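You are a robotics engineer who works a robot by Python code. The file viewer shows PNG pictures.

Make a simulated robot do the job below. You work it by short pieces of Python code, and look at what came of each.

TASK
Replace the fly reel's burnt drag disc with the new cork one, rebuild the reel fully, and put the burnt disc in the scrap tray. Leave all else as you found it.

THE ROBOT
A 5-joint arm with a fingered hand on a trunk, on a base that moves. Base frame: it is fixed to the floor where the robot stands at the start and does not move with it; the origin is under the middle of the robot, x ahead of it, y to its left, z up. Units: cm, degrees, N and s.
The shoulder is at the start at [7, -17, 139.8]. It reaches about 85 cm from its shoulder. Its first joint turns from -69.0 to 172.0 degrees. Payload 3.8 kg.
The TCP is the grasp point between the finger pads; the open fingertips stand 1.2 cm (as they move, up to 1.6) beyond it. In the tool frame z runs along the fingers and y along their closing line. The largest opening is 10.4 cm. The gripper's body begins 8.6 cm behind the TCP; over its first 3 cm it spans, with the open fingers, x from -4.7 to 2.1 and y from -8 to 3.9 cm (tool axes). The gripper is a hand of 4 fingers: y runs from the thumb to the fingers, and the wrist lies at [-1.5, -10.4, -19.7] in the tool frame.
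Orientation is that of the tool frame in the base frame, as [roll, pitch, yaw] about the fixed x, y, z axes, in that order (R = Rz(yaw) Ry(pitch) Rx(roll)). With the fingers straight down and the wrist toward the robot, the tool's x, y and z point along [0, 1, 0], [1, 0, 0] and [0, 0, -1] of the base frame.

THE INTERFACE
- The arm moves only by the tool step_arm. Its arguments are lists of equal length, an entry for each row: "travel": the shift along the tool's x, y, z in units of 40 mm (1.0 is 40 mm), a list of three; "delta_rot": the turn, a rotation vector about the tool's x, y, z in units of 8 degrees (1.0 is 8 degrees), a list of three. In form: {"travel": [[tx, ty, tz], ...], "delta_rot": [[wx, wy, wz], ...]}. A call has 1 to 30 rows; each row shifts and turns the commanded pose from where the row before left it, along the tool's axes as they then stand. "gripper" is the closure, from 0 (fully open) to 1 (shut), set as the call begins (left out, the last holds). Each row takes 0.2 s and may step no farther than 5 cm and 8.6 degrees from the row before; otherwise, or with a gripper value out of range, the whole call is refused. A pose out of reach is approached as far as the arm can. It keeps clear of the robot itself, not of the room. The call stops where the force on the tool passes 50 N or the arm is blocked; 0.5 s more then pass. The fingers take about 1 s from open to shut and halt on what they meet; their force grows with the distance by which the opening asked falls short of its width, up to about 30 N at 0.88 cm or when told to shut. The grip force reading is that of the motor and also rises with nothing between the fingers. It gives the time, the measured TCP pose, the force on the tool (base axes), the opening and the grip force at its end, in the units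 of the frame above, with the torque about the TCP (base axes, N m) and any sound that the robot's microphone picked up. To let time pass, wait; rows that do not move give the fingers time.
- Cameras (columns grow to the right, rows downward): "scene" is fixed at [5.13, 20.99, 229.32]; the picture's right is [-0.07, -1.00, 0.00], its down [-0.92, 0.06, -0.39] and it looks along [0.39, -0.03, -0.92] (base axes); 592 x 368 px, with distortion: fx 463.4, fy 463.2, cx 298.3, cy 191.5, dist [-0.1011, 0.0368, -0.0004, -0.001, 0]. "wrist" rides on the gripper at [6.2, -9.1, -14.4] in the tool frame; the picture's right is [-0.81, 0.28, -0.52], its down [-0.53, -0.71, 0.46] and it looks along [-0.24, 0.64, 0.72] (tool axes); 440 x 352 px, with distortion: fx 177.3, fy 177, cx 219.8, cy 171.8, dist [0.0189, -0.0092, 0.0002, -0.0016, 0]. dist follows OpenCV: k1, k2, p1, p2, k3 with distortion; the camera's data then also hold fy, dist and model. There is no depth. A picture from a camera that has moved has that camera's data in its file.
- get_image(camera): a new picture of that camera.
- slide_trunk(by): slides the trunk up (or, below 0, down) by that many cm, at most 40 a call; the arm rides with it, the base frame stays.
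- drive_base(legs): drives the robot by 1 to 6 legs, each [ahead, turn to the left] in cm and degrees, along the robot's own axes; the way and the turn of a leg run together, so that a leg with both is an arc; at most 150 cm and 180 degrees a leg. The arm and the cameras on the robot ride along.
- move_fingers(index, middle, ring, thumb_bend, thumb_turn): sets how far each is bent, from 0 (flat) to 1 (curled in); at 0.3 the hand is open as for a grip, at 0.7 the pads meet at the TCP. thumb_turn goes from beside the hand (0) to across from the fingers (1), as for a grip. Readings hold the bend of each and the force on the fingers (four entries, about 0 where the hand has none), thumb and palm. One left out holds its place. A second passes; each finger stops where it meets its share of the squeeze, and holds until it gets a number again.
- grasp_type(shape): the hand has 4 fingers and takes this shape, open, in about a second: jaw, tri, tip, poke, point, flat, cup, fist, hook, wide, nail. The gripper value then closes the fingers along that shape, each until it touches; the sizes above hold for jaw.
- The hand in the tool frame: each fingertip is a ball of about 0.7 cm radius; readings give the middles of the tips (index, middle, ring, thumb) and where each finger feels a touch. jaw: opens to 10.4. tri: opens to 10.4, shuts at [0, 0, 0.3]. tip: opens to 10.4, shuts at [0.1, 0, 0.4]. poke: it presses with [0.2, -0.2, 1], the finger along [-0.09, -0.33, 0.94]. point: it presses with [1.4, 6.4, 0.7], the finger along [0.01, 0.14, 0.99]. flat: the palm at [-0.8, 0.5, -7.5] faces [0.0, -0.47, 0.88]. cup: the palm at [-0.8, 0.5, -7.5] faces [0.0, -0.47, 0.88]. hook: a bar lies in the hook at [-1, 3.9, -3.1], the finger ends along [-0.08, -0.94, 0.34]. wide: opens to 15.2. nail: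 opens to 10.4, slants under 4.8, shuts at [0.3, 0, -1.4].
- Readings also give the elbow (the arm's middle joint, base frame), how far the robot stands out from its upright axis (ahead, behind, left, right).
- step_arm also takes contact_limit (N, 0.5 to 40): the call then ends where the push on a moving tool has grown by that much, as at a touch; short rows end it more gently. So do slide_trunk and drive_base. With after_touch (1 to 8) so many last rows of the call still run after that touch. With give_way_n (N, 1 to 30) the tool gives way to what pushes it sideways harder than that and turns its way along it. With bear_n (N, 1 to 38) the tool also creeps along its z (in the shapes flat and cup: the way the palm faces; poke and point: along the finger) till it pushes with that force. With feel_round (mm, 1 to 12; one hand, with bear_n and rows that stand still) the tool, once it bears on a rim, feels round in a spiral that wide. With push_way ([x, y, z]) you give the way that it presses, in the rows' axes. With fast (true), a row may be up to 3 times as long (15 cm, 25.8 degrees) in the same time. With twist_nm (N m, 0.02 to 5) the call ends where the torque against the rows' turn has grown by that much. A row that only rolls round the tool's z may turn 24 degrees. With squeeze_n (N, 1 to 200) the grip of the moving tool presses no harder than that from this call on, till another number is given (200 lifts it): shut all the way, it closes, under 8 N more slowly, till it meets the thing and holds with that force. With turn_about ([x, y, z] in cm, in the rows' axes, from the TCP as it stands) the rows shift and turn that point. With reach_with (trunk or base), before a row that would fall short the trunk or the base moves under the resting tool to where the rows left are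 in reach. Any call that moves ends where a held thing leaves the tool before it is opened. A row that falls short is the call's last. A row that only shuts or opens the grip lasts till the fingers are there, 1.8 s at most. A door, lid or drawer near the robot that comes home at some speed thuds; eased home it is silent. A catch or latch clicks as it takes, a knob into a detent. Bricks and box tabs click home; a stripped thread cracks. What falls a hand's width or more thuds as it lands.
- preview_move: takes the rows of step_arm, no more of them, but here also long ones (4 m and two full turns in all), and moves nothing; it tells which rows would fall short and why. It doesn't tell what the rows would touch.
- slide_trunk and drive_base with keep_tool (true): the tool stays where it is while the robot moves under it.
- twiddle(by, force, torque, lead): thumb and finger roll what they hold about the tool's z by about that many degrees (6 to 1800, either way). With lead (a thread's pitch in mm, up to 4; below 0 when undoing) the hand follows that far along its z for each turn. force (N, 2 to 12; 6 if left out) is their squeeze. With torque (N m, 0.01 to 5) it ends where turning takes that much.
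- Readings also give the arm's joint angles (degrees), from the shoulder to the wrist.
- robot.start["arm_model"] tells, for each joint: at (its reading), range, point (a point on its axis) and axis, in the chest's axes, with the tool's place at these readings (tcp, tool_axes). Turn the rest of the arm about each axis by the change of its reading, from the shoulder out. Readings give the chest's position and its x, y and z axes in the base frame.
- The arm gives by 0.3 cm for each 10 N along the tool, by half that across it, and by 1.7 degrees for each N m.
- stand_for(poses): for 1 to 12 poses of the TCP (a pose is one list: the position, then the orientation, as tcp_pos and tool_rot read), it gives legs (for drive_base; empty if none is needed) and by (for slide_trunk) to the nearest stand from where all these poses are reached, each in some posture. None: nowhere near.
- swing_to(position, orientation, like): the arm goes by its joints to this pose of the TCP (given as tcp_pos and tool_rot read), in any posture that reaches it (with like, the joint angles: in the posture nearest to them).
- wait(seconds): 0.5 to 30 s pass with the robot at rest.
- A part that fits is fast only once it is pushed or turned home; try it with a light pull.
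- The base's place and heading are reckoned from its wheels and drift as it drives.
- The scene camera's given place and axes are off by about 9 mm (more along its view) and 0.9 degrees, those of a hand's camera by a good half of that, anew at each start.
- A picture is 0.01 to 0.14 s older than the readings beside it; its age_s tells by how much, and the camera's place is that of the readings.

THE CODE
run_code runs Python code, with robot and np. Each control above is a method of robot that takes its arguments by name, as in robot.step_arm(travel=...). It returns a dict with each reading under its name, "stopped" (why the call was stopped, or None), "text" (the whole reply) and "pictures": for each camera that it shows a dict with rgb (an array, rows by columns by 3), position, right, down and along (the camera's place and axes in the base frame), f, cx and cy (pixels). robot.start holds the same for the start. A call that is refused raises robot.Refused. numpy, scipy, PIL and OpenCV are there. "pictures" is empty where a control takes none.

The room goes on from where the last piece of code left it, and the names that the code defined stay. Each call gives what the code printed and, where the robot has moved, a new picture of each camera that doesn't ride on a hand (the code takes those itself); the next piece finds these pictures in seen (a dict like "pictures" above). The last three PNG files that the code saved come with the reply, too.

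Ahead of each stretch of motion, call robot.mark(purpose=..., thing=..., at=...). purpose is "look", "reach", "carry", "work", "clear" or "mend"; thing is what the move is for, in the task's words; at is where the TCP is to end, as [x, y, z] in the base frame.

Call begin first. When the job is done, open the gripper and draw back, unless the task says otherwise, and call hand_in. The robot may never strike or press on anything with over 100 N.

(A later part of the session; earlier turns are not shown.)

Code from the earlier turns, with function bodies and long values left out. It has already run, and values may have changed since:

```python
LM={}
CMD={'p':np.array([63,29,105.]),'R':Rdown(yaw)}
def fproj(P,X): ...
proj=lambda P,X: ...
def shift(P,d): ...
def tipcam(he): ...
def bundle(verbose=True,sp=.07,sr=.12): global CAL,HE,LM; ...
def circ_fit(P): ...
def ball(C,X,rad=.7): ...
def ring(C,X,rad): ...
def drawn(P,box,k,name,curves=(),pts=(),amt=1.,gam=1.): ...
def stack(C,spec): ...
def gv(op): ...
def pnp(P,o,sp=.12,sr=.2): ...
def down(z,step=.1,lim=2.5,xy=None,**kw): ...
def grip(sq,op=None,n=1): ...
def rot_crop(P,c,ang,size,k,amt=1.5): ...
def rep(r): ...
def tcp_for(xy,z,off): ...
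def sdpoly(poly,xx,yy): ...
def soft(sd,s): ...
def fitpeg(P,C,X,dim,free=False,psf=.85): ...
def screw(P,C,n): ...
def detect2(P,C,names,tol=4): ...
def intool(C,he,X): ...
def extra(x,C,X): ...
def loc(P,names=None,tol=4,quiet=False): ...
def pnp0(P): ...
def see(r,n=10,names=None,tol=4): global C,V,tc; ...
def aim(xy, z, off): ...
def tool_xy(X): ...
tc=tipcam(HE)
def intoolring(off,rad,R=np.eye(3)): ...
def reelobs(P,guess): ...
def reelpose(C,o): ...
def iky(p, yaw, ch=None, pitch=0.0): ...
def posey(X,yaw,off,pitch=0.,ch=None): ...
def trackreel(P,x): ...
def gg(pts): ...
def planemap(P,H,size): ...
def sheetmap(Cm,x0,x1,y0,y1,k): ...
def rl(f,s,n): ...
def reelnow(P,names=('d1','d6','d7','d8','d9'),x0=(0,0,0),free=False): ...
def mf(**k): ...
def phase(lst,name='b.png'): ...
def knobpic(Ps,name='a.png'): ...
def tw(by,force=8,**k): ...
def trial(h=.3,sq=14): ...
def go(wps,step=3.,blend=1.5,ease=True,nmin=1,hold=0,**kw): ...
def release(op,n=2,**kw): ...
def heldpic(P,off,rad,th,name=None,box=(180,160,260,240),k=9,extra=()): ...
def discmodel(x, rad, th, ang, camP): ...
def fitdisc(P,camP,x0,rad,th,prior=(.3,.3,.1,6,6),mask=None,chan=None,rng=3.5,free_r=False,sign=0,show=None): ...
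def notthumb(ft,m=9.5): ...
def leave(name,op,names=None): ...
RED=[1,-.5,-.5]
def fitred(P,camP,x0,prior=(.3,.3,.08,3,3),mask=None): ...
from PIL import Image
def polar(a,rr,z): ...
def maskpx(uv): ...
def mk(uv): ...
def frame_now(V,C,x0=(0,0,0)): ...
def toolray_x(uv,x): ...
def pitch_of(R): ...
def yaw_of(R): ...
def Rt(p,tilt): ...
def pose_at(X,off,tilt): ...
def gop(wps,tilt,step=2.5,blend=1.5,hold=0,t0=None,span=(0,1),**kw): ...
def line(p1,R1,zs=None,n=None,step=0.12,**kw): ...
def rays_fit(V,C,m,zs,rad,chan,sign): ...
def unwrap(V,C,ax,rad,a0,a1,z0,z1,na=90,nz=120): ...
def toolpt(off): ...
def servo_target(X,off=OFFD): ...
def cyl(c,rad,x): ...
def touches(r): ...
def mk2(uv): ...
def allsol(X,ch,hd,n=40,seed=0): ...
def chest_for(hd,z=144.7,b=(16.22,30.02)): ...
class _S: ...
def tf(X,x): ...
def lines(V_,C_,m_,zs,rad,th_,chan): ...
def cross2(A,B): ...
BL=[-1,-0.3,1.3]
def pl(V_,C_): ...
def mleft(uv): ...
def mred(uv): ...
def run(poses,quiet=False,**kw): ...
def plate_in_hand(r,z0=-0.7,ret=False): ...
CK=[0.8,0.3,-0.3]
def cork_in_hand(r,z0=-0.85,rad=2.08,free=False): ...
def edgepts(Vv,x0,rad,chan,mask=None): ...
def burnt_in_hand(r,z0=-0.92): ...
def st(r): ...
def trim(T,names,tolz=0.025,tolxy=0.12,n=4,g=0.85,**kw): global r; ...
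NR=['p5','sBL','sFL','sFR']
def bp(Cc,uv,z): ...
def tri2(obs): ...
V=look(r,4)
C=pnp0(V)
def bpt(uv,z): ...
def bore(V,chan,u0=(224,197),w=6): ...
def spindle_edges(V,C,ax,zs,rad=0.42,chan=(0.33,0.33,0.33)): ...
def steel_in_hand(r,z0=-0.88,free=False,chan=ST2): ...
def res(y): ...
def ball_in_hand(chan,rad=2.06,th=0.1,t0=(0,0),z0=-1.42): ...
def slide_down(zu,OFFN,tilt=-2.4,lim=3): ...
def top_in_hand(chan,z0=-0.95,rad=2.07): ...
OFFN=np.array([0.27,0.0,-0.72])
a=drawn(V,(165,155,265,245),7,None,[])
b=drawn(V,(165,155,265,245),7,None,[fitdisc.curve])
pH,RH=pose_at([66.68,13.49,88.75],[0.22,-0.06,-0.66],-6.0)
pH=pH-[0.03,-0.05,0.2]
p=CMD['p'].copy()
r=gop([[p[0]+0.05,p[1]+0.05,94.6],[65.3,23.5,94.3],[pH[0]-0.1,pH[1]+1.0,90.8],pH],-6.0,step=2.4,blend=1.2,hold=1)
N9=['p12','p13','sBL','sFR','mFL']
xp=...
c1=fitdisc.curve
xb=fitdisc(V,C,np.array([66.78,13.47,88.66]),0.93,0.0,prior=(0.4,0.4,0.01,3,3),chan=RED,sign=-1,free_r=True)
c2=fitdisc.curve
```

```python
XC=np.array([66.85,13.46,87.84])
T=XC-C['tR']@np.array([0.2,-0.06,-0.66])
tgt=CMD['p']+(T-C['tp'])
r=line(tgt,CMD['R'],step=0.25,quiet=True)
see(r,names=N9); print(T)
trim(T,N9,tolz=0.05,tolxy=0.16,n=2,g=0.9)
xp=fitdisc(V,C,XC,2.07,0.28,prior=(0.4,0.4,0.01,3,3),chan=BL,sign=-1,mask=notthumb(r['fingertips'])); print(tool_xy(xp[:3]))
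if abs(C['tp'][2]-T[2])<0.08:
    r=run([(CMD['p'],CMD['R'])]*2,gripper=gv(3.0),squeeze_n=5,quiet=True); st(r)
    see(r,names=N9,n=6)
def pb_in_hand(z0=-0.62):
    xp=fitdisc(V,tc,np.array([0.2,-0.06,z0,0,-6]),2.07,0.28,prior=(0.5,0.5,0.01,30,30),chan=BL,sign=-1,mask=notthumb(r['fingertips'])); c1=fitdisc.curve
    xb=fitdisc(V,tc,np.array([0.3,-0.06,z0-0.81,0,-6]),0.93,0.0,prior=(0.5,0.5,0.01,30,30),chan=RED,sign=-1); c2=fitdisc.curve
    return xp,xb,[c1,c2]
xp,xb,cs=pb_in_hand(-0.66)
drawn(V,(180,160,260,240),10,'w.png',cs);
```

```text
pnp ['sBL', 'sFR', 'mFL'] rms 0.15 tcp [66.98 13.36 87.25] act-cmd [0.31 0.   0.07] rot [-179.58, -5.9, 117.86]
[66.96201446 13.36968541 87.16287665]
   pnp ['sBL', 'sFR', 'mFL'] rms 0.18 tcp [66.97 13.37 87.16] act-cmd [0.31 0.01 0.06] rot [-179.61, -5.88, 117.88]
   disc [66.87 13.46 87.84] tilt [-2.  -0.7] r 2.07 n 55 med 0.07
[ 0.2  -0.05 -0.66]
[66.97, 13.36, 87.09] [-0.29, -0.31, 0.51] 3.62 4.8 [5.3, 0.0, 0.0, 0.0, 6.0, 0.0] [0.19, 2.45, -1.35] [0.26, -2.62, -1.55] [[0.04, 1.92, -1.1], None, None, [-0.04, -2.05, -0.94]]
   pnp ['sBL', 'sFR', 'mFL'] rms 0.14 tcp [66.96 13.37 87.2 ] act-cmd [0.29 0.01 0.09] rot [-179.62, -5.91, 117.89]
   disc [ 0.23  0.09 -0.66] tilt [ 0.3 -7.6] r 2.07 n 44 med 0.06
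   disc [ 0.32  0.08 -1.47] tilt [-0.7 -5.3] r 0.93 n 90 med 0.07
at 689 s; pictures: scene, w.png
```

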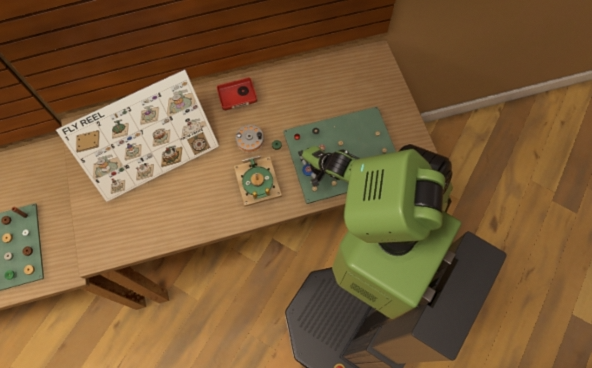

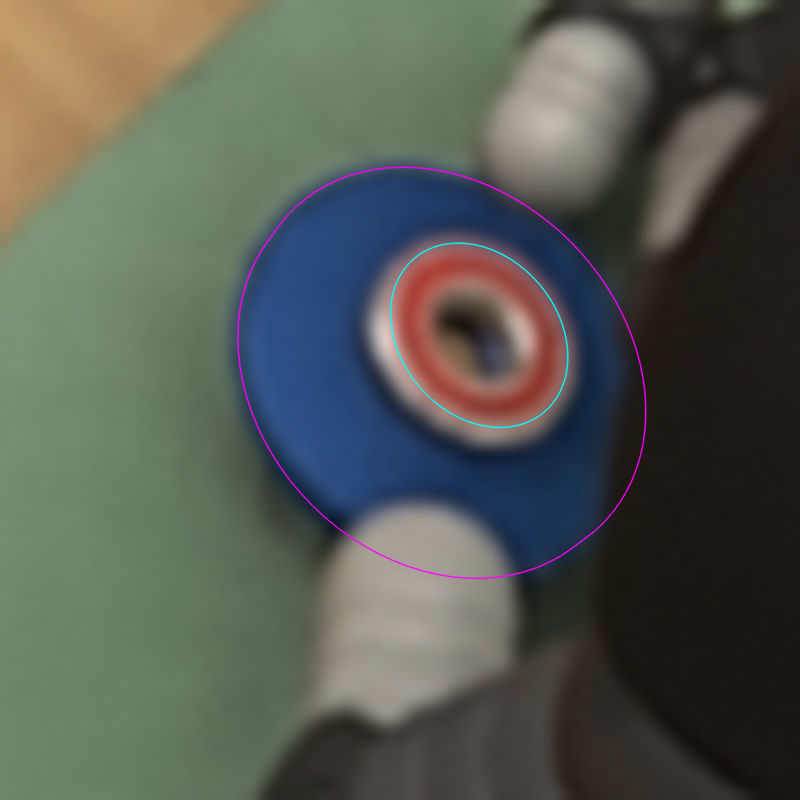

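```python
robot.mark(purpose="carry",thing="blue pressure plate with the lower bearing",at=[64.15,30.55,89.1])
r=run([(CMD['p']+[0,0,h],CMD['R']) for h in (0.1,0.22,0.35)],quiet=True); st(r)
for i in range(2):
    r=robot.wait(seconds=0.6); st(r)
    see(r,names=N9,n=5); xp,xb,cs=pb_in_hand(-0.66)
drawn(V,(180,160,260,240),10,'w.png',cs);
```

```text
[66.97, 13.45, 87.53] [-0.7, 0.5, -0.5] 3.58 5.0 [4.0, 0.0, 0.0, 0.0, 4.3, 0.0] [0.19, 2.45, -1.35] [0.2, -2.6, -1.5] [[-0.19, 1.95, -0.77], None, None, [-0.13, -2.17, -0.81]]
[66.98, 13.44, 87.52] [-0.51, -0.09, -0.25] 3.58 4.9 [4.0, 0.1, 0.1, 0.1, 4.5, 0.0] [0.19, 2.45, -1.35] [0.2, -2.6, -1.5] [[-0.22, 2.07, -0.81], None, None, [-0.11, -2.18, -0.78]]
   pnp ['sBL', 'sFR', 'mFL'] rms 0.18 tcp [66.96 13.39 87.59] act-cmd [0.29 0.03 0.14] rot [-179.65, -5.9, 117.85]
   disc [ 0.23 -0.04 -0.66] tilt [  2.1 -18.4] r 2.07 n 47 med 0.07
   disc [ 0.54 -0.11 -1.47] tilt [  0.5 -19.3] r 0.93 n 90 med 0.07
[66.98, 13.44, 87.52] [-0.83, 0.16, -0.5] 3.58 4.7 [4.0, 0.0, 0.1, 0.1, 4.5, 0.0] [0.19, 2.45, -1.35] [0.2, -2.6, -1.5] [[-0.22, 1.98, -0.81], None, None, [-0.19, -2.07, -0.86]]
   pnp ['sBL', 'sFR', 'mFL'] rms 0.18 tcp [66.95 13.39 87.6 ] act-cmd [0.29 0.03 0.14] rot [-179.63, -5.89, 117.84]
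   disc [ 0.23 -0.04 -0.66] tilt [  2.1 -18.1] r 2.07 n 48 med 0.07
   disc [ 0.54 -0.12 -1.47] tilt [  0.7 -19.3] r 0.93 n 90 med 0.07
at 692 s; pictures: scene, w.png
```

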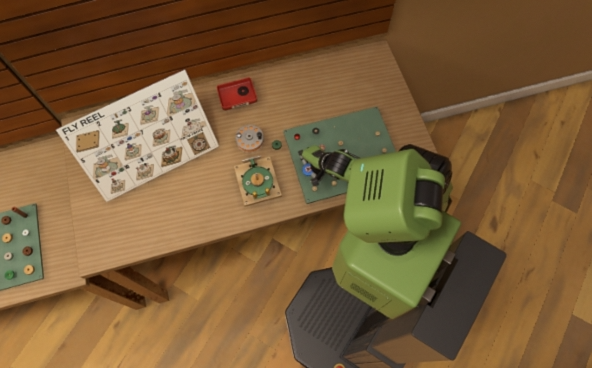

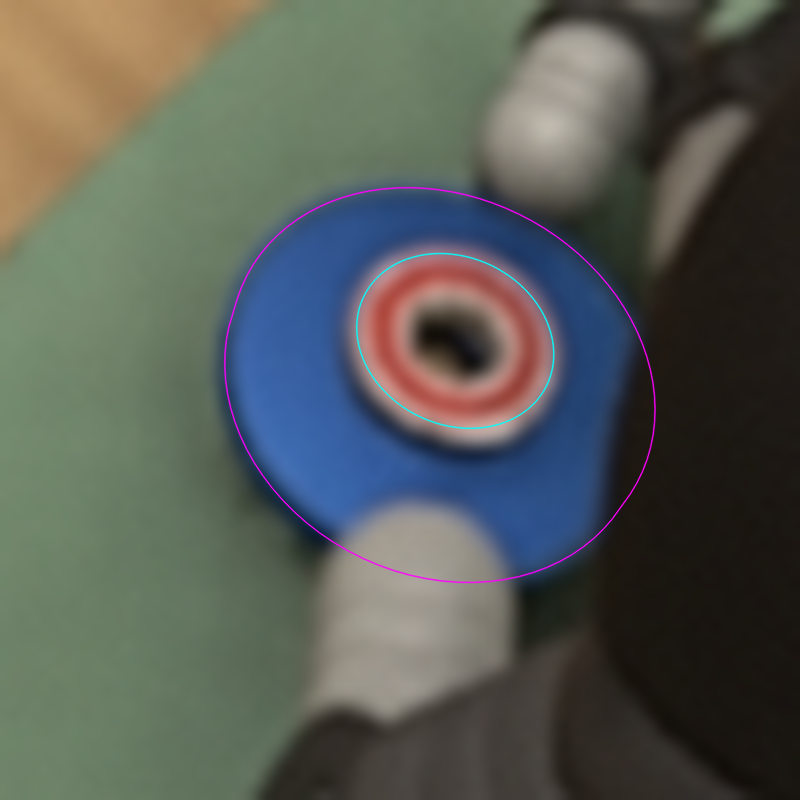

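```python
r=run([(CMD['p']+[0,0,-h],CMD['R']) for h in (0.1,0.2,0.28,0.28)],quiet=True); st(r)
see(r,names=N9,n=5); xp,xb,cs=pb_in_hand(-0.5)
drawn(V,(180,160,260,240),10,'w.png',cs);
```

```text
[66.93, 13.41, 87.23] [0.3, -0.2, 2.0] 3.6 4.7 [5.2, 0.0, 0.1, 0.0, 5.3, 0.0] [0.19, 2.45, -1.35] [0.2, -2.6, -1.5] [[-0.06, 1.97, -0.92], None, None, [-0.04, -2.14, -0.87]]
   pnp ['sBL', 'sFR', 'mFL'] rms 0.15 tcp [66.96 13.37 87.32] act-cmd [0.3  0.01 0.15] rot [-179.67, -5.9, 117.87]
   disc [ 0.18  0.11 -0.5 ] tilt [ 0.4 -8.1] r 2.07 n 46 med 0.07
   disc [ 0.28  0.11 -1.31] tilt [-2.  -5.6] r 0.92 n 90 med 0.07
at 692 s; pictures: scene, w.png
```

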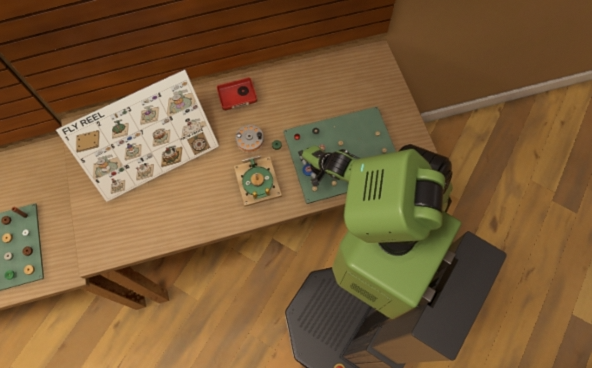

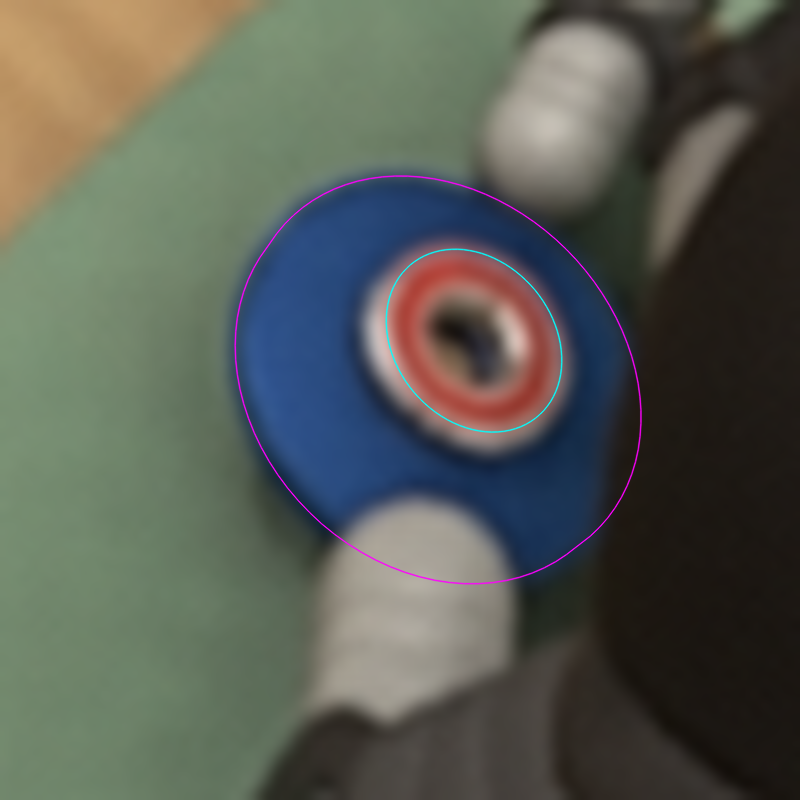

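```python
r=run([(CMD['p']+[0,0,h],CMD['R']) for h in (0.12,0.28,0.42)],quiet=True); st(r)
for i in range(2):
    r=robot.wait(seconds=0.6); st(r)
    see(r,names=N9,n=5); xp,xb,cs=pb_in_hand(-0.68)
drawn(V,(180,160,260,240),10,'w.png',cs);
```

```text
[66.99, 13.3, 87.43] [-1.2, 0.5, -0.9] 3.57 5.4 [3.9, 0.1, 0.0, 0.1, 3.8, 0.1] [0.19, 2.45, -1.35] [0.2, -2.6, -1.5] [[-0.22, 2.0, -0.8], None, None, [-0.21, -2.11, -0.69]]
[67.03, 13.22, 87.59] [-1.03, 1.09, -0.65] 3.56 4.7 [3.7, 0.0, 0.0, 0.0, 4.3, 0.0] [0.15, 2.43, -1.43] [0.2, -2.6, -1.5] [[-0.16, 1.99, -0.77], None, None, [-0.22, -2.1, -0.71]]
   pnp ['sBL', 'sFR', 'mFL'] rms 0.14 tcp [66.95 13.28 87.61] act-cmd [ 0.28 -0.08  0.01] rot [-179.7, -5.76, 117.82]
   disc [ 0.27 -0.05 -0.68] tilt [  2.7 -15.2] r 2.07 n 49 med 0.07
   disc [ 0.57 -0.12 -1.49] tilt [  0.7 -14.8] r 0.93 n 90 med 0.07
[67.03, 13.22, 87.6] [-1.21, 1.27, -0.48] 3.56 4.9 [3.9, 0.1, 0.0, 0.0, 4.3, 0.1] [0.15, 2.43, -1.43] [0.2, -2.6, -1.5] [[-0.19, 1.98, -0.88], None, None, [-0.11, -2.07, -0.74]]
   pnp ['sBL', 'sFR', 'mFL'] rms 0.15 tcp [66.96 13.29 87.67] act-cmd [ 0.29 -0.07  0.08] rot [-179.7, -5.77, 117.82]
   disc [ 0.28 -0.08 -0.68] tilt [  2.8 -17.5] r 2.07 n 49 med 0.05
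   disc [ 0.62 -0.15 -1.49] tilt [  1.  -17.4] r 0.92 n 90 med 0.10
at 694 s; pictures: scene, w.png
```

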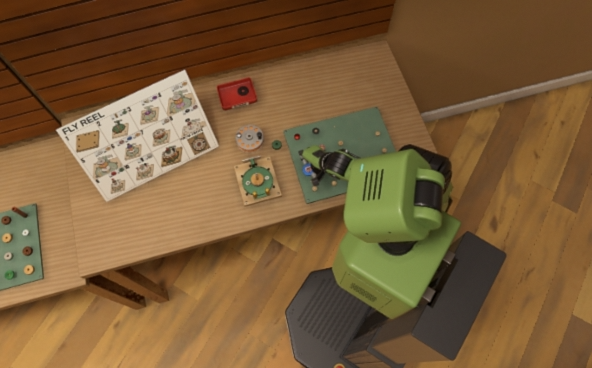

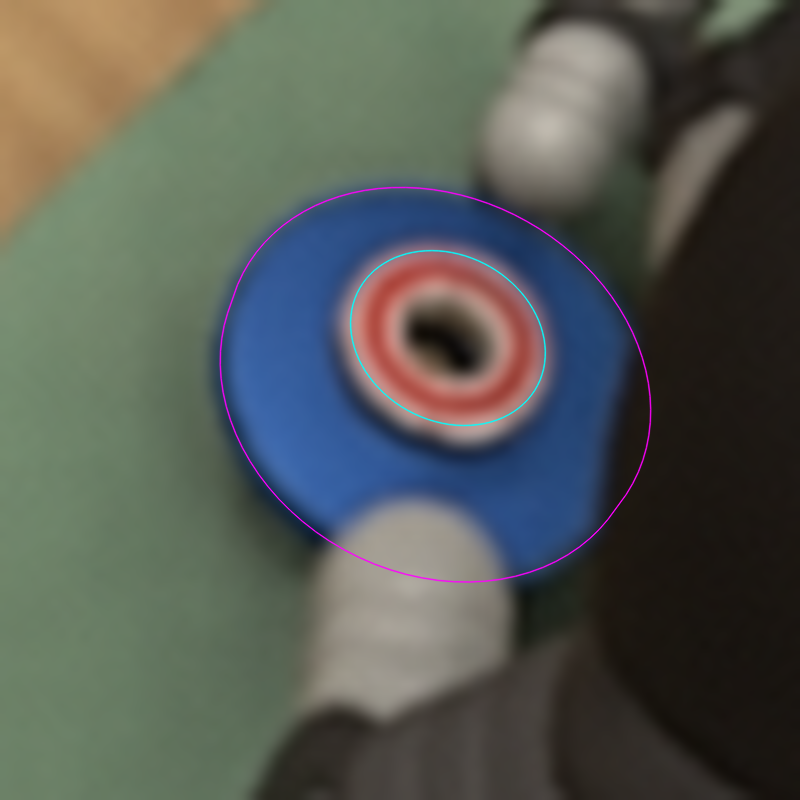

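```python
robot.mark(purpose="mend",thing="blue pressure plate with the lower bearing",at=list(CMD['p']+[0,0,-0.35]))
ex=CMD['R'][:,0]*[1,1,0]
p=CMD['p'].copy()
r=run([(p+ex*a+[0,0,-h],CMD['R']) for a,h in ((0.08,0.15),(0.14,0.3),(0.16,0.38))],quiet=True); st(r)
r=run([(CMD['p']+ex*0.1,CMD['R'])]*2,gripper=gv(4.15),squeeze_n=200,quiet=True); st(r)
see(r,names=N9,n=6); xp,xb,cs=pb_in_hand(-0.68)
drawn(V,(180,160,260,240),10,'w.png',cs);
```

```text
[66.76, 13.33, 87.27] [0.0, -0.2, 2.0] 3.53 4.7 [6.0, 0.0, 0.1, 0.0, 4.7, 0.1] [0.23, 2.44, -1.42] [0.2, -2.6, -1.5] [[-0.14, 1.95, -0.99], None, None, [-0.06, -2.05, -0.86]]
[66.83, 13.47, 87.11] [-1.0, -1.5, 0.8] 4.1 0.1 [0.0, 0.0, 0.1, 0.0, 0.1, 0.1] [0.16, 2.71, -1.48] [0.13, -2.87, -1.52] None
   pnp ['sBL', 'sFR', 'mFL'] rms 0.19 tcp [66.86 13.46 87.3 ] act-cmd [ 0.31 -0.13  0.09] rot [-179.54, -5.97, 117.89]
   disc [ 0.18 -0.05 -0.68] tilt [ 1. -9.] r 2.07 n 54 med 0.06
   disc [ 0.37 -0.07 -1.49] tilt [-2.4 -6.3] r 0.90 n 90 med 0.07
at 696 s; pictures: scene, w.png
```

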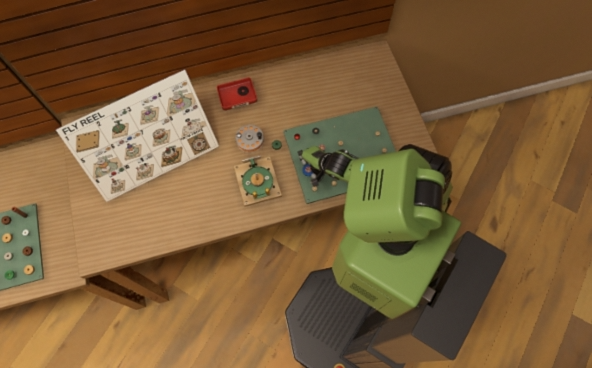

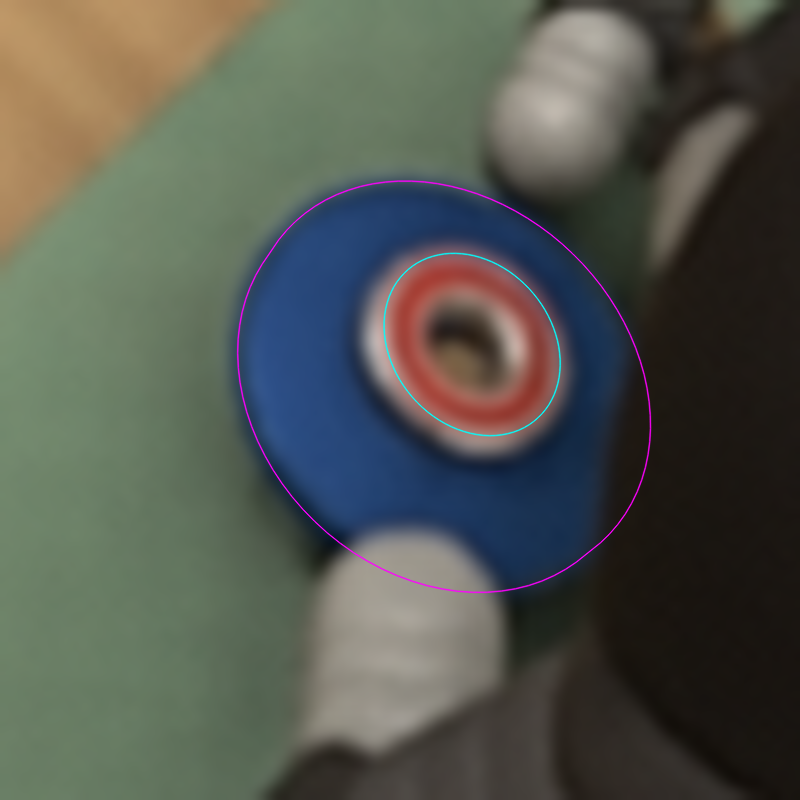

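```python
q=CMD['p']+ex*0.13+[0,0,0.05]
r=run([(q,CMD['R'])]*2,quiet=True,gripper=gv(4.15))
see(r,names=N9,n=5); xp,xb,cs=pb_in_hand(-0.6)
r=run([(CMD['p'],CMD['R'])]*2,gripper=gv(3.05),squeeze_n=5,quiet=True); st(r)
see(r,names=N9,n=5); xp,xb,cs=pb_in_hand(-0.6)
robot.mark(purpose="carry",thing="blue pressure plate with the lower bearing",at=[64.15,30.55,89.2])
r=run([(CMD['p']+[0,0,h],CMD['R']) for h in (0.12,0.28,0.45)],quiet=True); st(r)
r=robot.wait(seconds=0.6); st(r)
see(r,names=N9,n=5); xp,xb,cs=pb_in_hand(-0.6)
drawn(V,(180,160,260,240),10,'w.png',cs);
```

```text
pnp ['sBL', 'sFR'] rms 0.05 tcp [66.73 13.75 87.29] act-cmd [0.25 0.05 0.03] rot [-179.61, -6.13, 117.85]
   disc [-0.09 -0.03 -0.6 ] tilt [ 0.3 -9.1] r 2.07 n 49 med 0.07
   disc [ 0.11 -0.05 -1.41] tilt [-1.9 -6.6] r 0.90 n 90 med 0.07
[66.64, 13.65, 87.17] [0.16, 0.12, 0.81] 3.46 5.4 [5.2, 0.1, 0.0, 0.1, 4.9, 0.0] [0.19, 2.44, -1.26] [0.23, -2.66, -1.44] [[-0.06, 2.05, -0.85], None, None, [-0.08, -2.06, -0.76]]
   pnp ['sBL', 'sFR', 'mFL'] rms 0.16 tcp [66.71 13.68 87.42] act-cmd [ 0.22 -0.03  0.15] rot [-179.49, -6.04, 118.01]
   disc [-0.1  -0.05 -0.6 ] tilt [ 0.4 -7.4] r 2.07 n 42 med 0.07
   disc [ 0.08 -0.04 -1.41] tilt [-2.1 -8.1] r 0.90 n 90 med 0.06
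[66.59, 13.57, 87.68] [-0.9, 0.0, 0.4] 3.42 4.9 [4.8, 0.0, 0.0, 0.0, 4.4, 0.1] [0.19, 2.44, -1.26] [0.23, -2.66, -1.44] [[-0.27, 1.99, -0.72], None, None, [-0.17, -2.14, -0.72]]
[66.58, 13.57, 87.7] [-0.26, 0.09, 0.48] 3.42 4.9 [4.7, 0.1, 0.0, 0.1, 4.5, 0.1] [0.19, 2.44, -1.26] [0.23, -2.66, -1.44] [[-0.31, 2.03, -0.76], None, None, [-0.2, -2.05, -0.66]]
   pnp ['sBL', 'sFR', 'mFL'] rms 0.15 tcp [66.67 13.59 87.79] act-cmd [ 0.19 -0.11  0.08] rot [-179.61, -5.93, 117.96]
   disc [-0.1  -0.07 -0.6 ] tilt [  2.2 -15.2] r 2.07 n 43 med 0.08
   disc [ 0.26 -0.1  -1.41] tilt [  0.4 -16.7] r 0.91 n 90 med 0.06
at 700 s; pictures: scene, w.png
```

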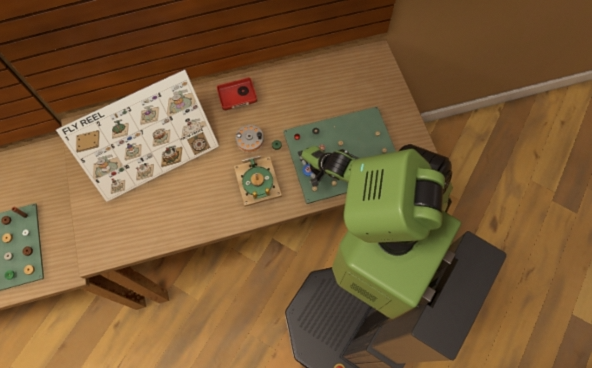

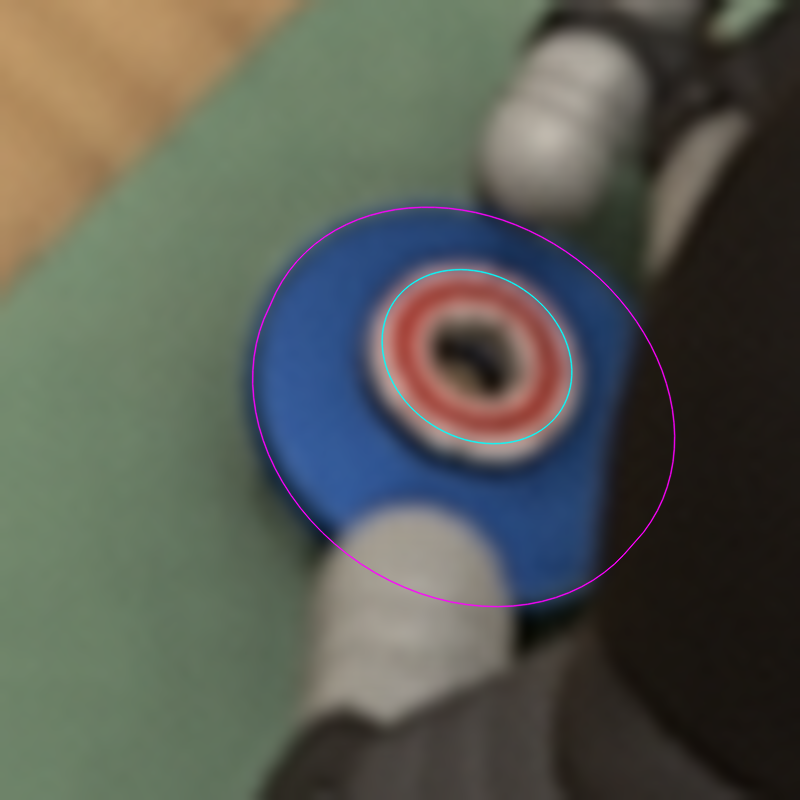

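```python
p=CMD['p'].copy()
poses=[(p+[0,0,h],Rt(p+[0,0,h],t)) for h,t in ((0.25,-6.5),(0.6,-8.5),(1.0,-11),(1.4,-13),(1.6,-13.5))]
r=run(poses,quiet=True); st(r)
for i in range(2):
    r=robot.wait(seconds=0.6); st(r)
    see(r,names=N9,n=5); xp,xb,cs=pb_in_hand(-0.6)
drawn(V,(180,160,260,240),10,'w.png',cs);
print(yaw_of(Rt([64.1,30.7,94],-13.5)),yaw_of(Rt([64.1,30.7,90],-13.5)))
```

```text
[66.7, 13.8, 89.39] [-0.1, 0.4, -0.3] 3.42 4.9 [4.6, 0.0, 0.0, 0.0, 4.6, 0.1] [0.19, 2.44, -1.26] [0.23, -2.66, -1.44] [[-0.35, 1.96, -0.67], None, None, [-0.08, -2.12, -0.7]]
[66.7, 13.78, 89.37] [-0.47, -0.14, -0.12] 3.42 5.2 [4.6, 0.0, 0.0, 0.0, 4.6, 0.0] [0.19, 2.44, -1.26] [0.23, -2.66, -1.44] [[-0.28, 2.09, -0.76], None, None, [-0.17, -2.08, -0.68]]
   pnp ['sBL', 'sFR', 'mFL'] rms 0.19 tcp [66.76 13.76 89.41] act-cmd [0.28 0.05 0.09] rot [-179.9, -13.49, 109.52]
   disc [ 0.1  -0.15 -0.6 ] tilt [-6.5 -0.7] r 2.07 n 26 med 0.33
   disc [ 0.44 -0.26 -1.41] tilt [  1.  -29.2] r 0.91 n 90 med 0.07
[66.71, 13.79, 89.38] [-0.13, 0.35, -0.08] 3.42 4.8 [4.6, 0.1, 0.0, 0.0, 4.6, 0.1] [0.19, 2.44, -1.26] [0.23, -2.66, -1.44] [[-0.29, 1.97, -0.7], None, None, [-0.18, -2.07, -0.69]]
   pnp ['sBL', 'sFR', 'mFL'] rms 0.19 tcp [66.77 13.76 89.41] act-cmd [0.28 0.06 0.1 ] rot [-179.88, -13.48, 109.51]
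   disc [-0.12 -0.13 -0.6 ] tilt [  3.6 -28.9] r 2.07 n 45 med 0.06
   disc [ 0.44 -0.26 -1.41] tilt [  1.  -29.5] r 0.91 n 90 med 0.06
124.76370665573874 124.82320103564143
at 703 s; pictures: scene, w.png
```

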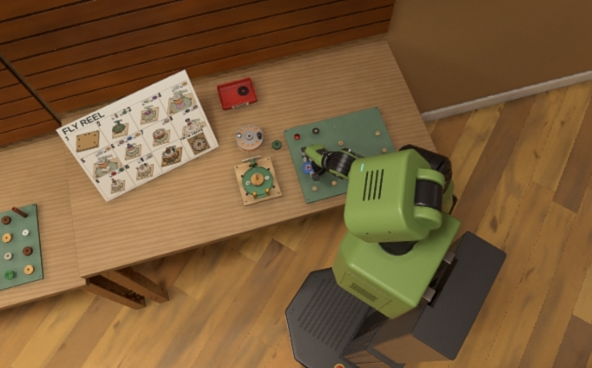

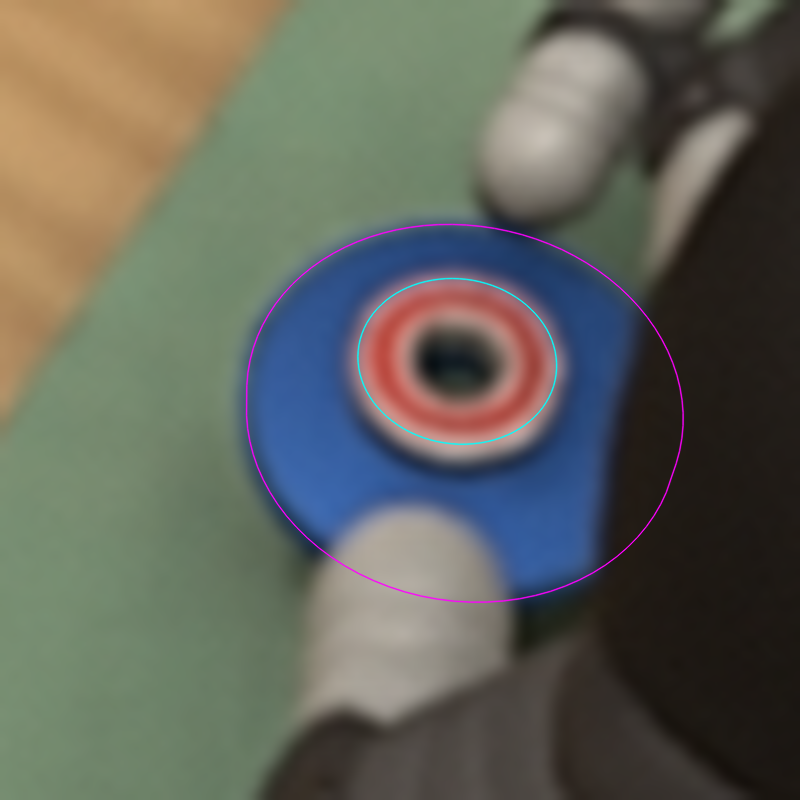

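```python
OFFP=np.array([xp[0],xp[1],-0.6])
tgt=servo_target([66.74,13.51,88.02],OFFP); print(tgt-CMD['p'])
robot.mark(purpose="mend",thing="blue pressure plate with the lower bearing",at=list(tgt))
p=CMD['p'].copy(); Rr=CMD['R']
mid=np.r_[tgt[:2],tgt[2]+0.95]
r=run([(p+(mid-p)*u,Rr) for u in (0.4,0.8,1,1)],quiet=True); st(r)
see(r,names=N9,n=5)
xp=fitdisc(V,tc,xp,2.07,0.28,prior=(0.5,0.5,0.01,30,30),chan=BL,sign=-1,mask=notthumb(r['fingertips']))
OFFP=np.array([xp[0],xp[1],-0.6]); print(toolpt(OFFP).round(2))
tgt=servo_target([66.74,13.51,88.02],OFFP); p=CMD['p'].copy()
r=run([(np.r_[tgt[:2],z],Rr) for z in np.linspace(p[2],tgt[2],9)[1:]],contact_limit=2.5,quiet=True); st(r)
see(r,names=N9,n=5); xp,xb,cs=pb_in_hand(-0.6); print(toolpt([xp[0],xp[1],-0.6]).round(2))
drawn(V,(180,160,260,240),10,'w.png',cs);
```

```text
[ 0.00775088  0.03695406 -1.95007589]
[66.73, 13.66, 88.45] [-0.1, 0.6, -0.4] 3.42 5.5 [4.6, 0.0, 0.0, 0.1, 4.6, 0.1] [0.19, 2.44, -1.26] [0.23, -2.66, -1.44] [[-0.32, 1.97, -0.75], None, None, [-0.28, -2.13, -0.66]]
   pnp ['sBL', 'sFR', 'mFL'] rms 0.19 tcp [66.81 13.72 88.51] act-cmd [ 0.32 -0.02  0.2 ] rot [-179.82, -13.5, 109.54]
   disc [-0.12 -0.14 -0.6 ] tilt [  3.3 -28.7] r 2.07 n 45 med 0.06
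[66.77 13.43 89.07]
[66.72, 13.7, 87.23] [1.2, -0.9, 1.8] 3.47 4.9 [6.5, 0.0, 0.0, 0.0, 5.3, 0.1] [0.27, 2.42, -1.34] [0.23, -2.66, -1.44] [[-0.32, 1.9, -0.8], None, None, [-0.16, -2.15, -0.73]]
   pnp ['sBL', 'sFR', 'mFL'] rms 0.16 tcp [66.75 13.8  87.49] act-cmd [ 0.29 -0.02  0.23] rot [-179.65, -13.66, 109.65]
   disc [-0.09 -0.11 -0.6 ] tilt [  0.9 -14.9] r 2.07 n 44 med 0.06
   disc [ 0.27 -0.16 -1.41] tilt [ -0.9 -13.9] r 0.91 n 90 med 0.06
[66.73 13.55 88.06]
at 706 s; pictures: scene, w.png
```

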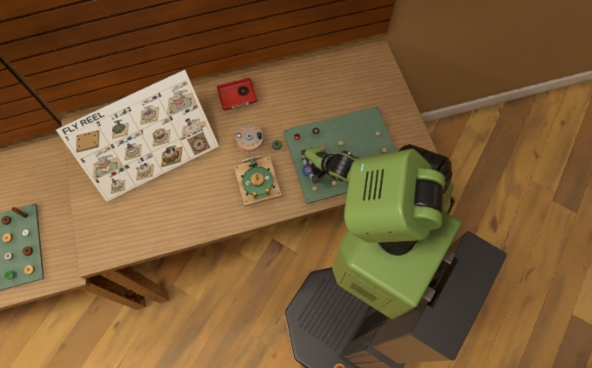

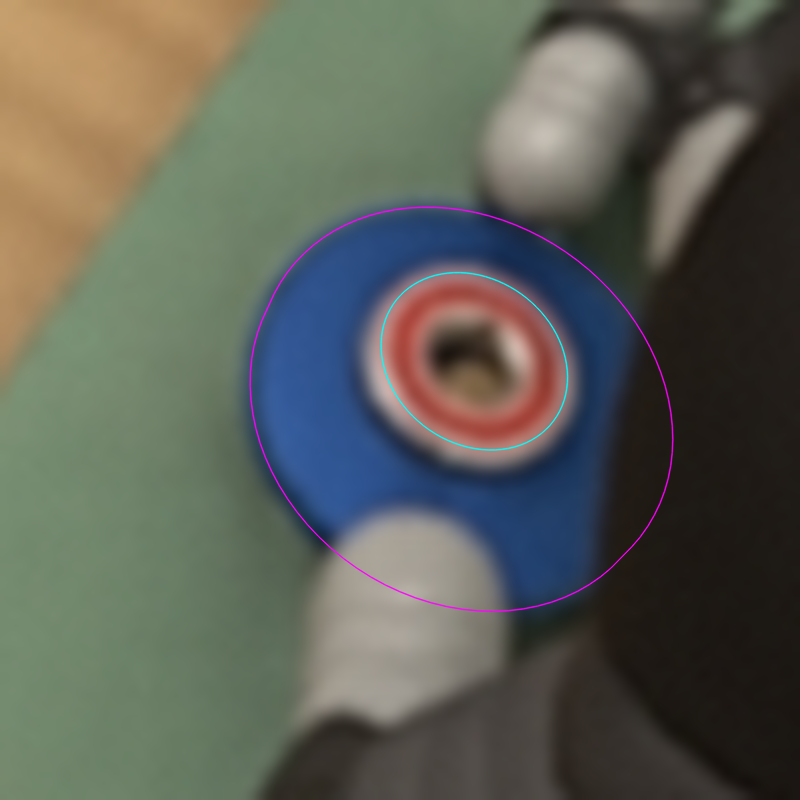

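```python
ex=CMD['R'][:,0]*[1,1,0]; ex/=np.linalg.norm(ex)
r=run([(CMD['p']+[0,0,0.02],CMD['R'])]*2,gripper=gv(4.1),squeeze_n=200,quiet=True); st(r)
see(r,names=N9,n=5); xp,xb,cs=pb_in_hand(-0.65)
q=CMD['p']+ex*(xp[0]+0.17)*0.8+[0,0,(87.33-C['tp'][2])*0.9]; print(q-CMD['p'])
r=run([(q,CMD['R'])]*2,gripper=gv(4.1),quiet=True)
see(r,names=N9,n=5); xp,xb,cs=pb_in_hand(-0.72)
drawn(V,(180,160,260,240),10,'w.png',cs);
```

```text
[66.71, 13.88, 87.37] [-0.7, 0.1, 0.4] 4.08 0.0 [0.0, 0.0, 0.1, 0.0, 0.1, 0.1] [0.18, 2.67, -1.44] [0.24, -2.93, -1.39] None
   pnp ['sBL', 'sFR', 'mFL'] rms 0.16 tcp [66.71 13.8  87.44] act-cmd [ 0.25 -0.02  0.15] rot [-179.61, -13.65, 109.66]
   disc [-0.13 -0.06 -0.65] tilt [  0.4 -15.5] r 2.07 n 50 med 0.07
   disc [ 0.25 -0.14 -1.46] tilt [ -1.4 -14.6] r 0.90 n 90 med 0.06
[-0.01140583  0.03292395 -0.09522772]
   pnp ['sBL', 'sFR', 'mFL'] rms 0.15 tcp [66.69 13.84 87.34] act-cmd [ 0.24 -0.01  0.15] rot [-179.53, -13.73, 109.65]
   disc [-0.16 -0.05 -0.72] tilt [ -0.1 -15.9] r 2.07 n 48 med 0.09
   disc [ 0.22 -0.13 -1.53] tilt [ -1.2 -13.8] r 0.90 n 90 med 0.07
at 708 s; pictures: scene, w.png
```

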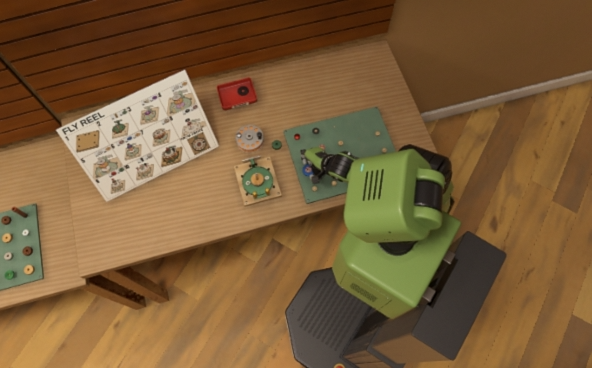

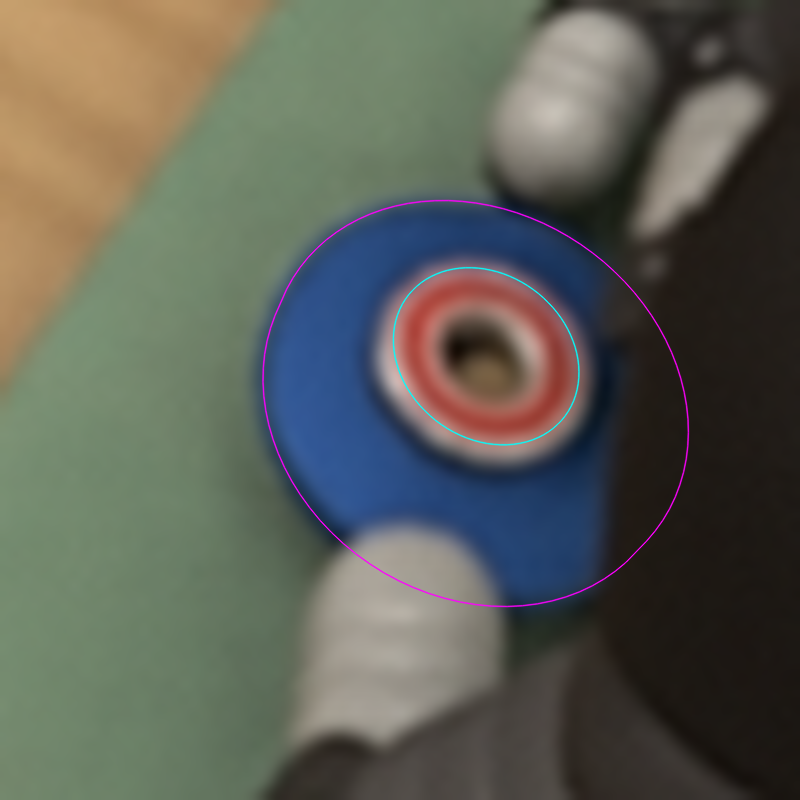

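```python
r=run([(CMD['p'],CMD['R'])]*2,gripper=gv(3.05),squeeze_n=5,quiet=True); st(r)
see(r,names=N9,n=5); xp,xb,cs=pb_in_hand(-0.7)
robot.mark(purpose="carry",thing="blue pressure plate with the lower bearing",at=[64.0,30.7,90.0])
r=run([(CMD['p']+[0,0,h],CMD['R']) for h in (0.12,0.28,0.5)],quiet=True); st(r)
r=robot.wait(seconds=0.6); st(r)
see(r,names=N9,n=5); xp,xb,cs=pb_in_hand(-0.7)
drawn(V,(180,160,260,240),10,'w.png',cs);
```

```text
[66.62, 13.92, 87.24] [0.12, -0.3, 1.19] 3.5 5.2 [5.5, 0.0, 0.0, 0.0, 5.5, 0.0] [0.23, 2.51, -1.39] [0.23, -2.71, -1.55] [[-0.06, 2.01, -0.8], None, None, [-0.07, -2.07, -0.79]]
   pnp ['sBL', 'sFR', 'mFL'] rms 0.16 tcp [66.69 13.86 87.38] act-cmd [0.24 0.   0.19] rot [-179.62, -13.75, 109.67]
   disc [-0.16 -0.04 -0.7 ] tilt [  1.5 -15.3] r 2.07 n 43 med 0.09
   disc [ 0.22 -0.1  -1.51] tilt [ -0.4 -14.1] r 0.90 n 90 med 0.06
[66.65, 13.86, 87.6] [-0.2, -0.2, 0.1] 3.48 4.8 [4.9, 0.0, 0.0, 0.1, 4.7, 0.1] [0.12, 2.47, -1.32] [0.22, -2.61, -1.47] [[-0.11, 2.01, -0.82], None, None, [-0.16, -2.14, -0.77]]
[66.62, 13.85, 87.56] [0.31, -0.17, 0.18] 3.48 4.7 [5.0, 0.0, 0.0, 0.0, 4.8, 0.0] [0.12, 2.47, -1.32] [0.22, -2.61, -1.47] [[-0.12, 2.02, -0.88], None, None, [-0.16, -2.1, -0.79]]
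   pnp ['sBL', 'sFR', 'mFL'] rms 0.15 tcp [66.64 13.81 87.81] act-cmd [ 0.19 -0.04  0.12] rot [-179.63, -13.66, 109.66]
   disc [-0.16 -0.04 -0.7 ] tilt [  2.3 -16.9] r 2.07 n 42 med 0.07
   disc [ 0.26 -0.1  -1.51] tilt [ -0.2 -17.2] r 0.90 n 90 med 0.06
at 711 s; pictures: scene, w.png
```

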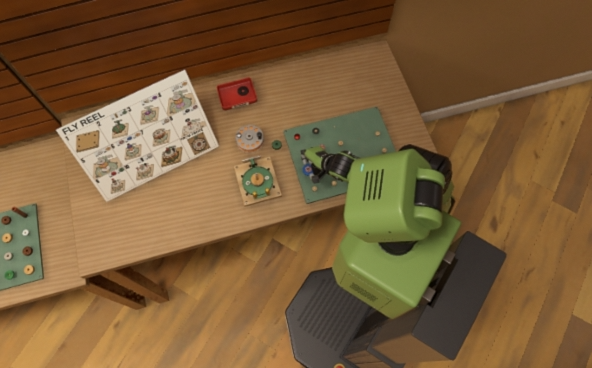

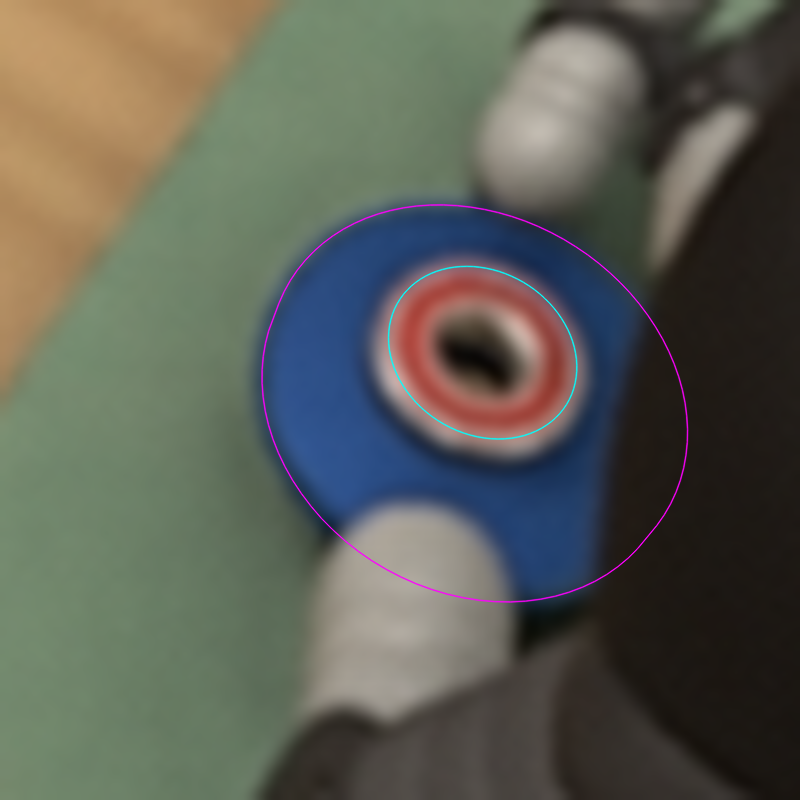

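```python
r=run([(CMD['p']+[0,0,h],CMD['R']) for h in (0.2,0.5,0.8)],quiet=True); st(r)
for i in range(2):
    see(r,names=N9,n=5); xp,xb,cs=pb_in_hand(-0.7)
    if i==0: r=robot.wait(seconds=1.5); st(r)
drawn(V,(180,160,260,240),10,'w.png',cs);
```

```text
[66.65, 13.97, 88.66] [0.0, -0.5, -0.7] 3.48 5.2 [4.9, 0.0, 0.1, 0.0, 4.8, 0.0] [0.12, 2.47, -1.32] [0.22, -2.61, -1.47] [[-0.28, 1.98, -0.76], None, None, [-0.23, -2.05, -0.74]]
   pnp ['sBL', 'sFR', 'mFL'] rms 0.14 tcp [66.71 13.94 88.73] act-cmd [0.26 0.08 0.24] rot [-179.79, -13.53, 109.65]
   disc [-0.16 -0.04 -0.7 ] tilt [  2.5 -17. ] r 2.07 n 42 med 0.05
   disc [ 0.26 -0.1  -1.51] tilt [  1.1 -17. ] r 0.91 n 90 med 0.08
[66.63, 13.97, 88.63] [-0.12, 0.19, -0.4] 3.56 5.0 [5.5, 0.0, 0.0, 0.1, 5.4, 0.0] [0.18, 2.45, -1.4] [0.28, -2.71, -1.5] [[-0.18, 1.97, -0.9], None, None, [-0.03, -2.09, -0.75]]
   pnp ['sBL', 'sFR', 'mFL'] rms 0.16 tcp [66.69 13.94 88.74] act-cmd [0.24 0.08 0.25] rot [-179.76, -13.56, 109.59]
   disc [-0.12 -0.04 -0.7 ] tilt [  1.5 -16.9] r 2.07 n 42 med 0.06
   disc [ 0.29 -0.12 -1.51] tilt [ -0.8 -17.2] r 0.91 n 90 med 0.07
at 714 s; pictures: scene, w.png
```

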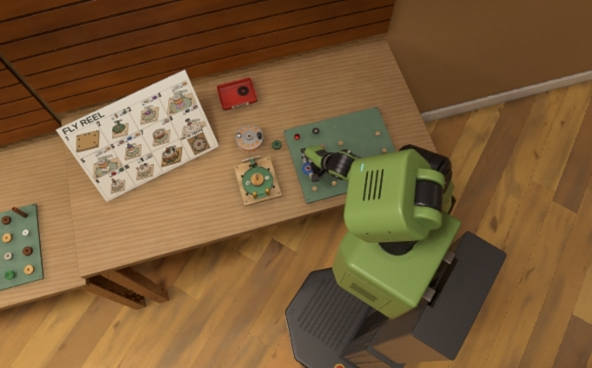

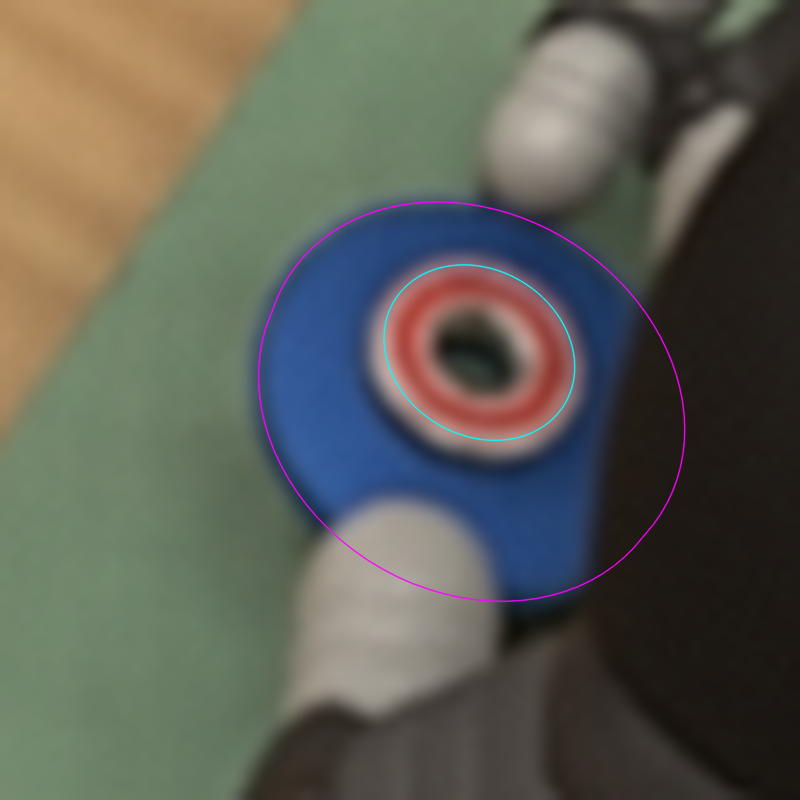

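```python
OFFN=np.array([-0.05,-0.07,-0.68])
axn=np.array([64.05,30.63])
pH,RH=pose_at([axn[0],axn[1],94.8],OFFN,-15); pH=pH-[0.1,-0.02,0.05]; print(pH,yaw_of(RH))
p=CMD['p'].copy()
r=gop([p+[-0.3,1.5,2.2],[64.6,26.0,94.3],pH],-15,step=1.4,blend=2.5,hold=1); st(r)
see(r,names=NR,n=8); xp,xb,cs=pb_in_hand(-0.7)
xs=fitdisc(V,C,np.array([64.1,30.68,89.6]),2.1,0.0,prior=(0.3,0.3,0.01,1,1),chan=CK,sign=-1,mask=lambda uv:(uv[:,0]<204)|(uv[:,1]>240))
print('aim',toolpt(OFFN).round(2),spindle_edges(V,C,axn,[89.9,90.2,90.5])[0])
drawn(V,(160,160,265,260),9,'w.png',cs+[fitdisc.curve,ring(C,[axn[0],axn[1],89.6],0.42)]);
```

```text
[63.88588852 30.87619944 94.10616498] 123.14579716490319
t 718.4 stop  | tcp [64.17 30.88 94.07] [-179.8, -14.7, 123.3] cmd [63.89 30.88 94.11] 123.3 | F [-0.6, -0.4, -0.5] | open 3.5 gf 5.1 ff [4.8, 0.1, 0.1, 0.0, 4.9, 0.0] ch 144.73
    {'touch': [[-0.22, 2.0, -0.84], None, None, [-0.06, -2.07, -0.74]]}
[64.17, 30.88, 94.07] [-0.6, -0.4, -0.5] 3.5 5.1 [4.8, 0.1, 0.1, 0.0, 4.9, 0.0] [0.18, 2.45, -1.4] [0.28, -2.74, -1.46] [[-0.22, 2.0, -0.84], None, None, [-0.06, -2.07, -0.74]]
   pnp ['p5', 'sBL', 'sFL', 'sFR'] rms 0.05 tcp [64.21 30.83 94.07] act-cmd [ 0.33 -0.05 -0.04] rot [-179.86, -14.92, 123.48]
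   disc [-0.13 -0.06 -0.7 ] tilt [  3.2 -19.4] r 2.07 n 44 med 0.09
   disc [ 0.3  -0.15 -1.51] tilt [ -0.8 -19.5] r 0.91 n 90 med 0.05
   disc [64.12 30.7  89.6 ] tilt [-0.2  0.1] r 2.10 n 34 med 0.08
aim [64.28 30.6  94.71] [(89.9, np.float64(-0.32), np.float64(0.16), np.float64(-0.08)), (90.2, np.float64(-0.16), np.float64(0.16), np.float64(0.0)), (90.5, np.float64(-0.16), np.float64(0.16), np.float64(0.0))]
at 718 s; pictures: scene, w.png
```

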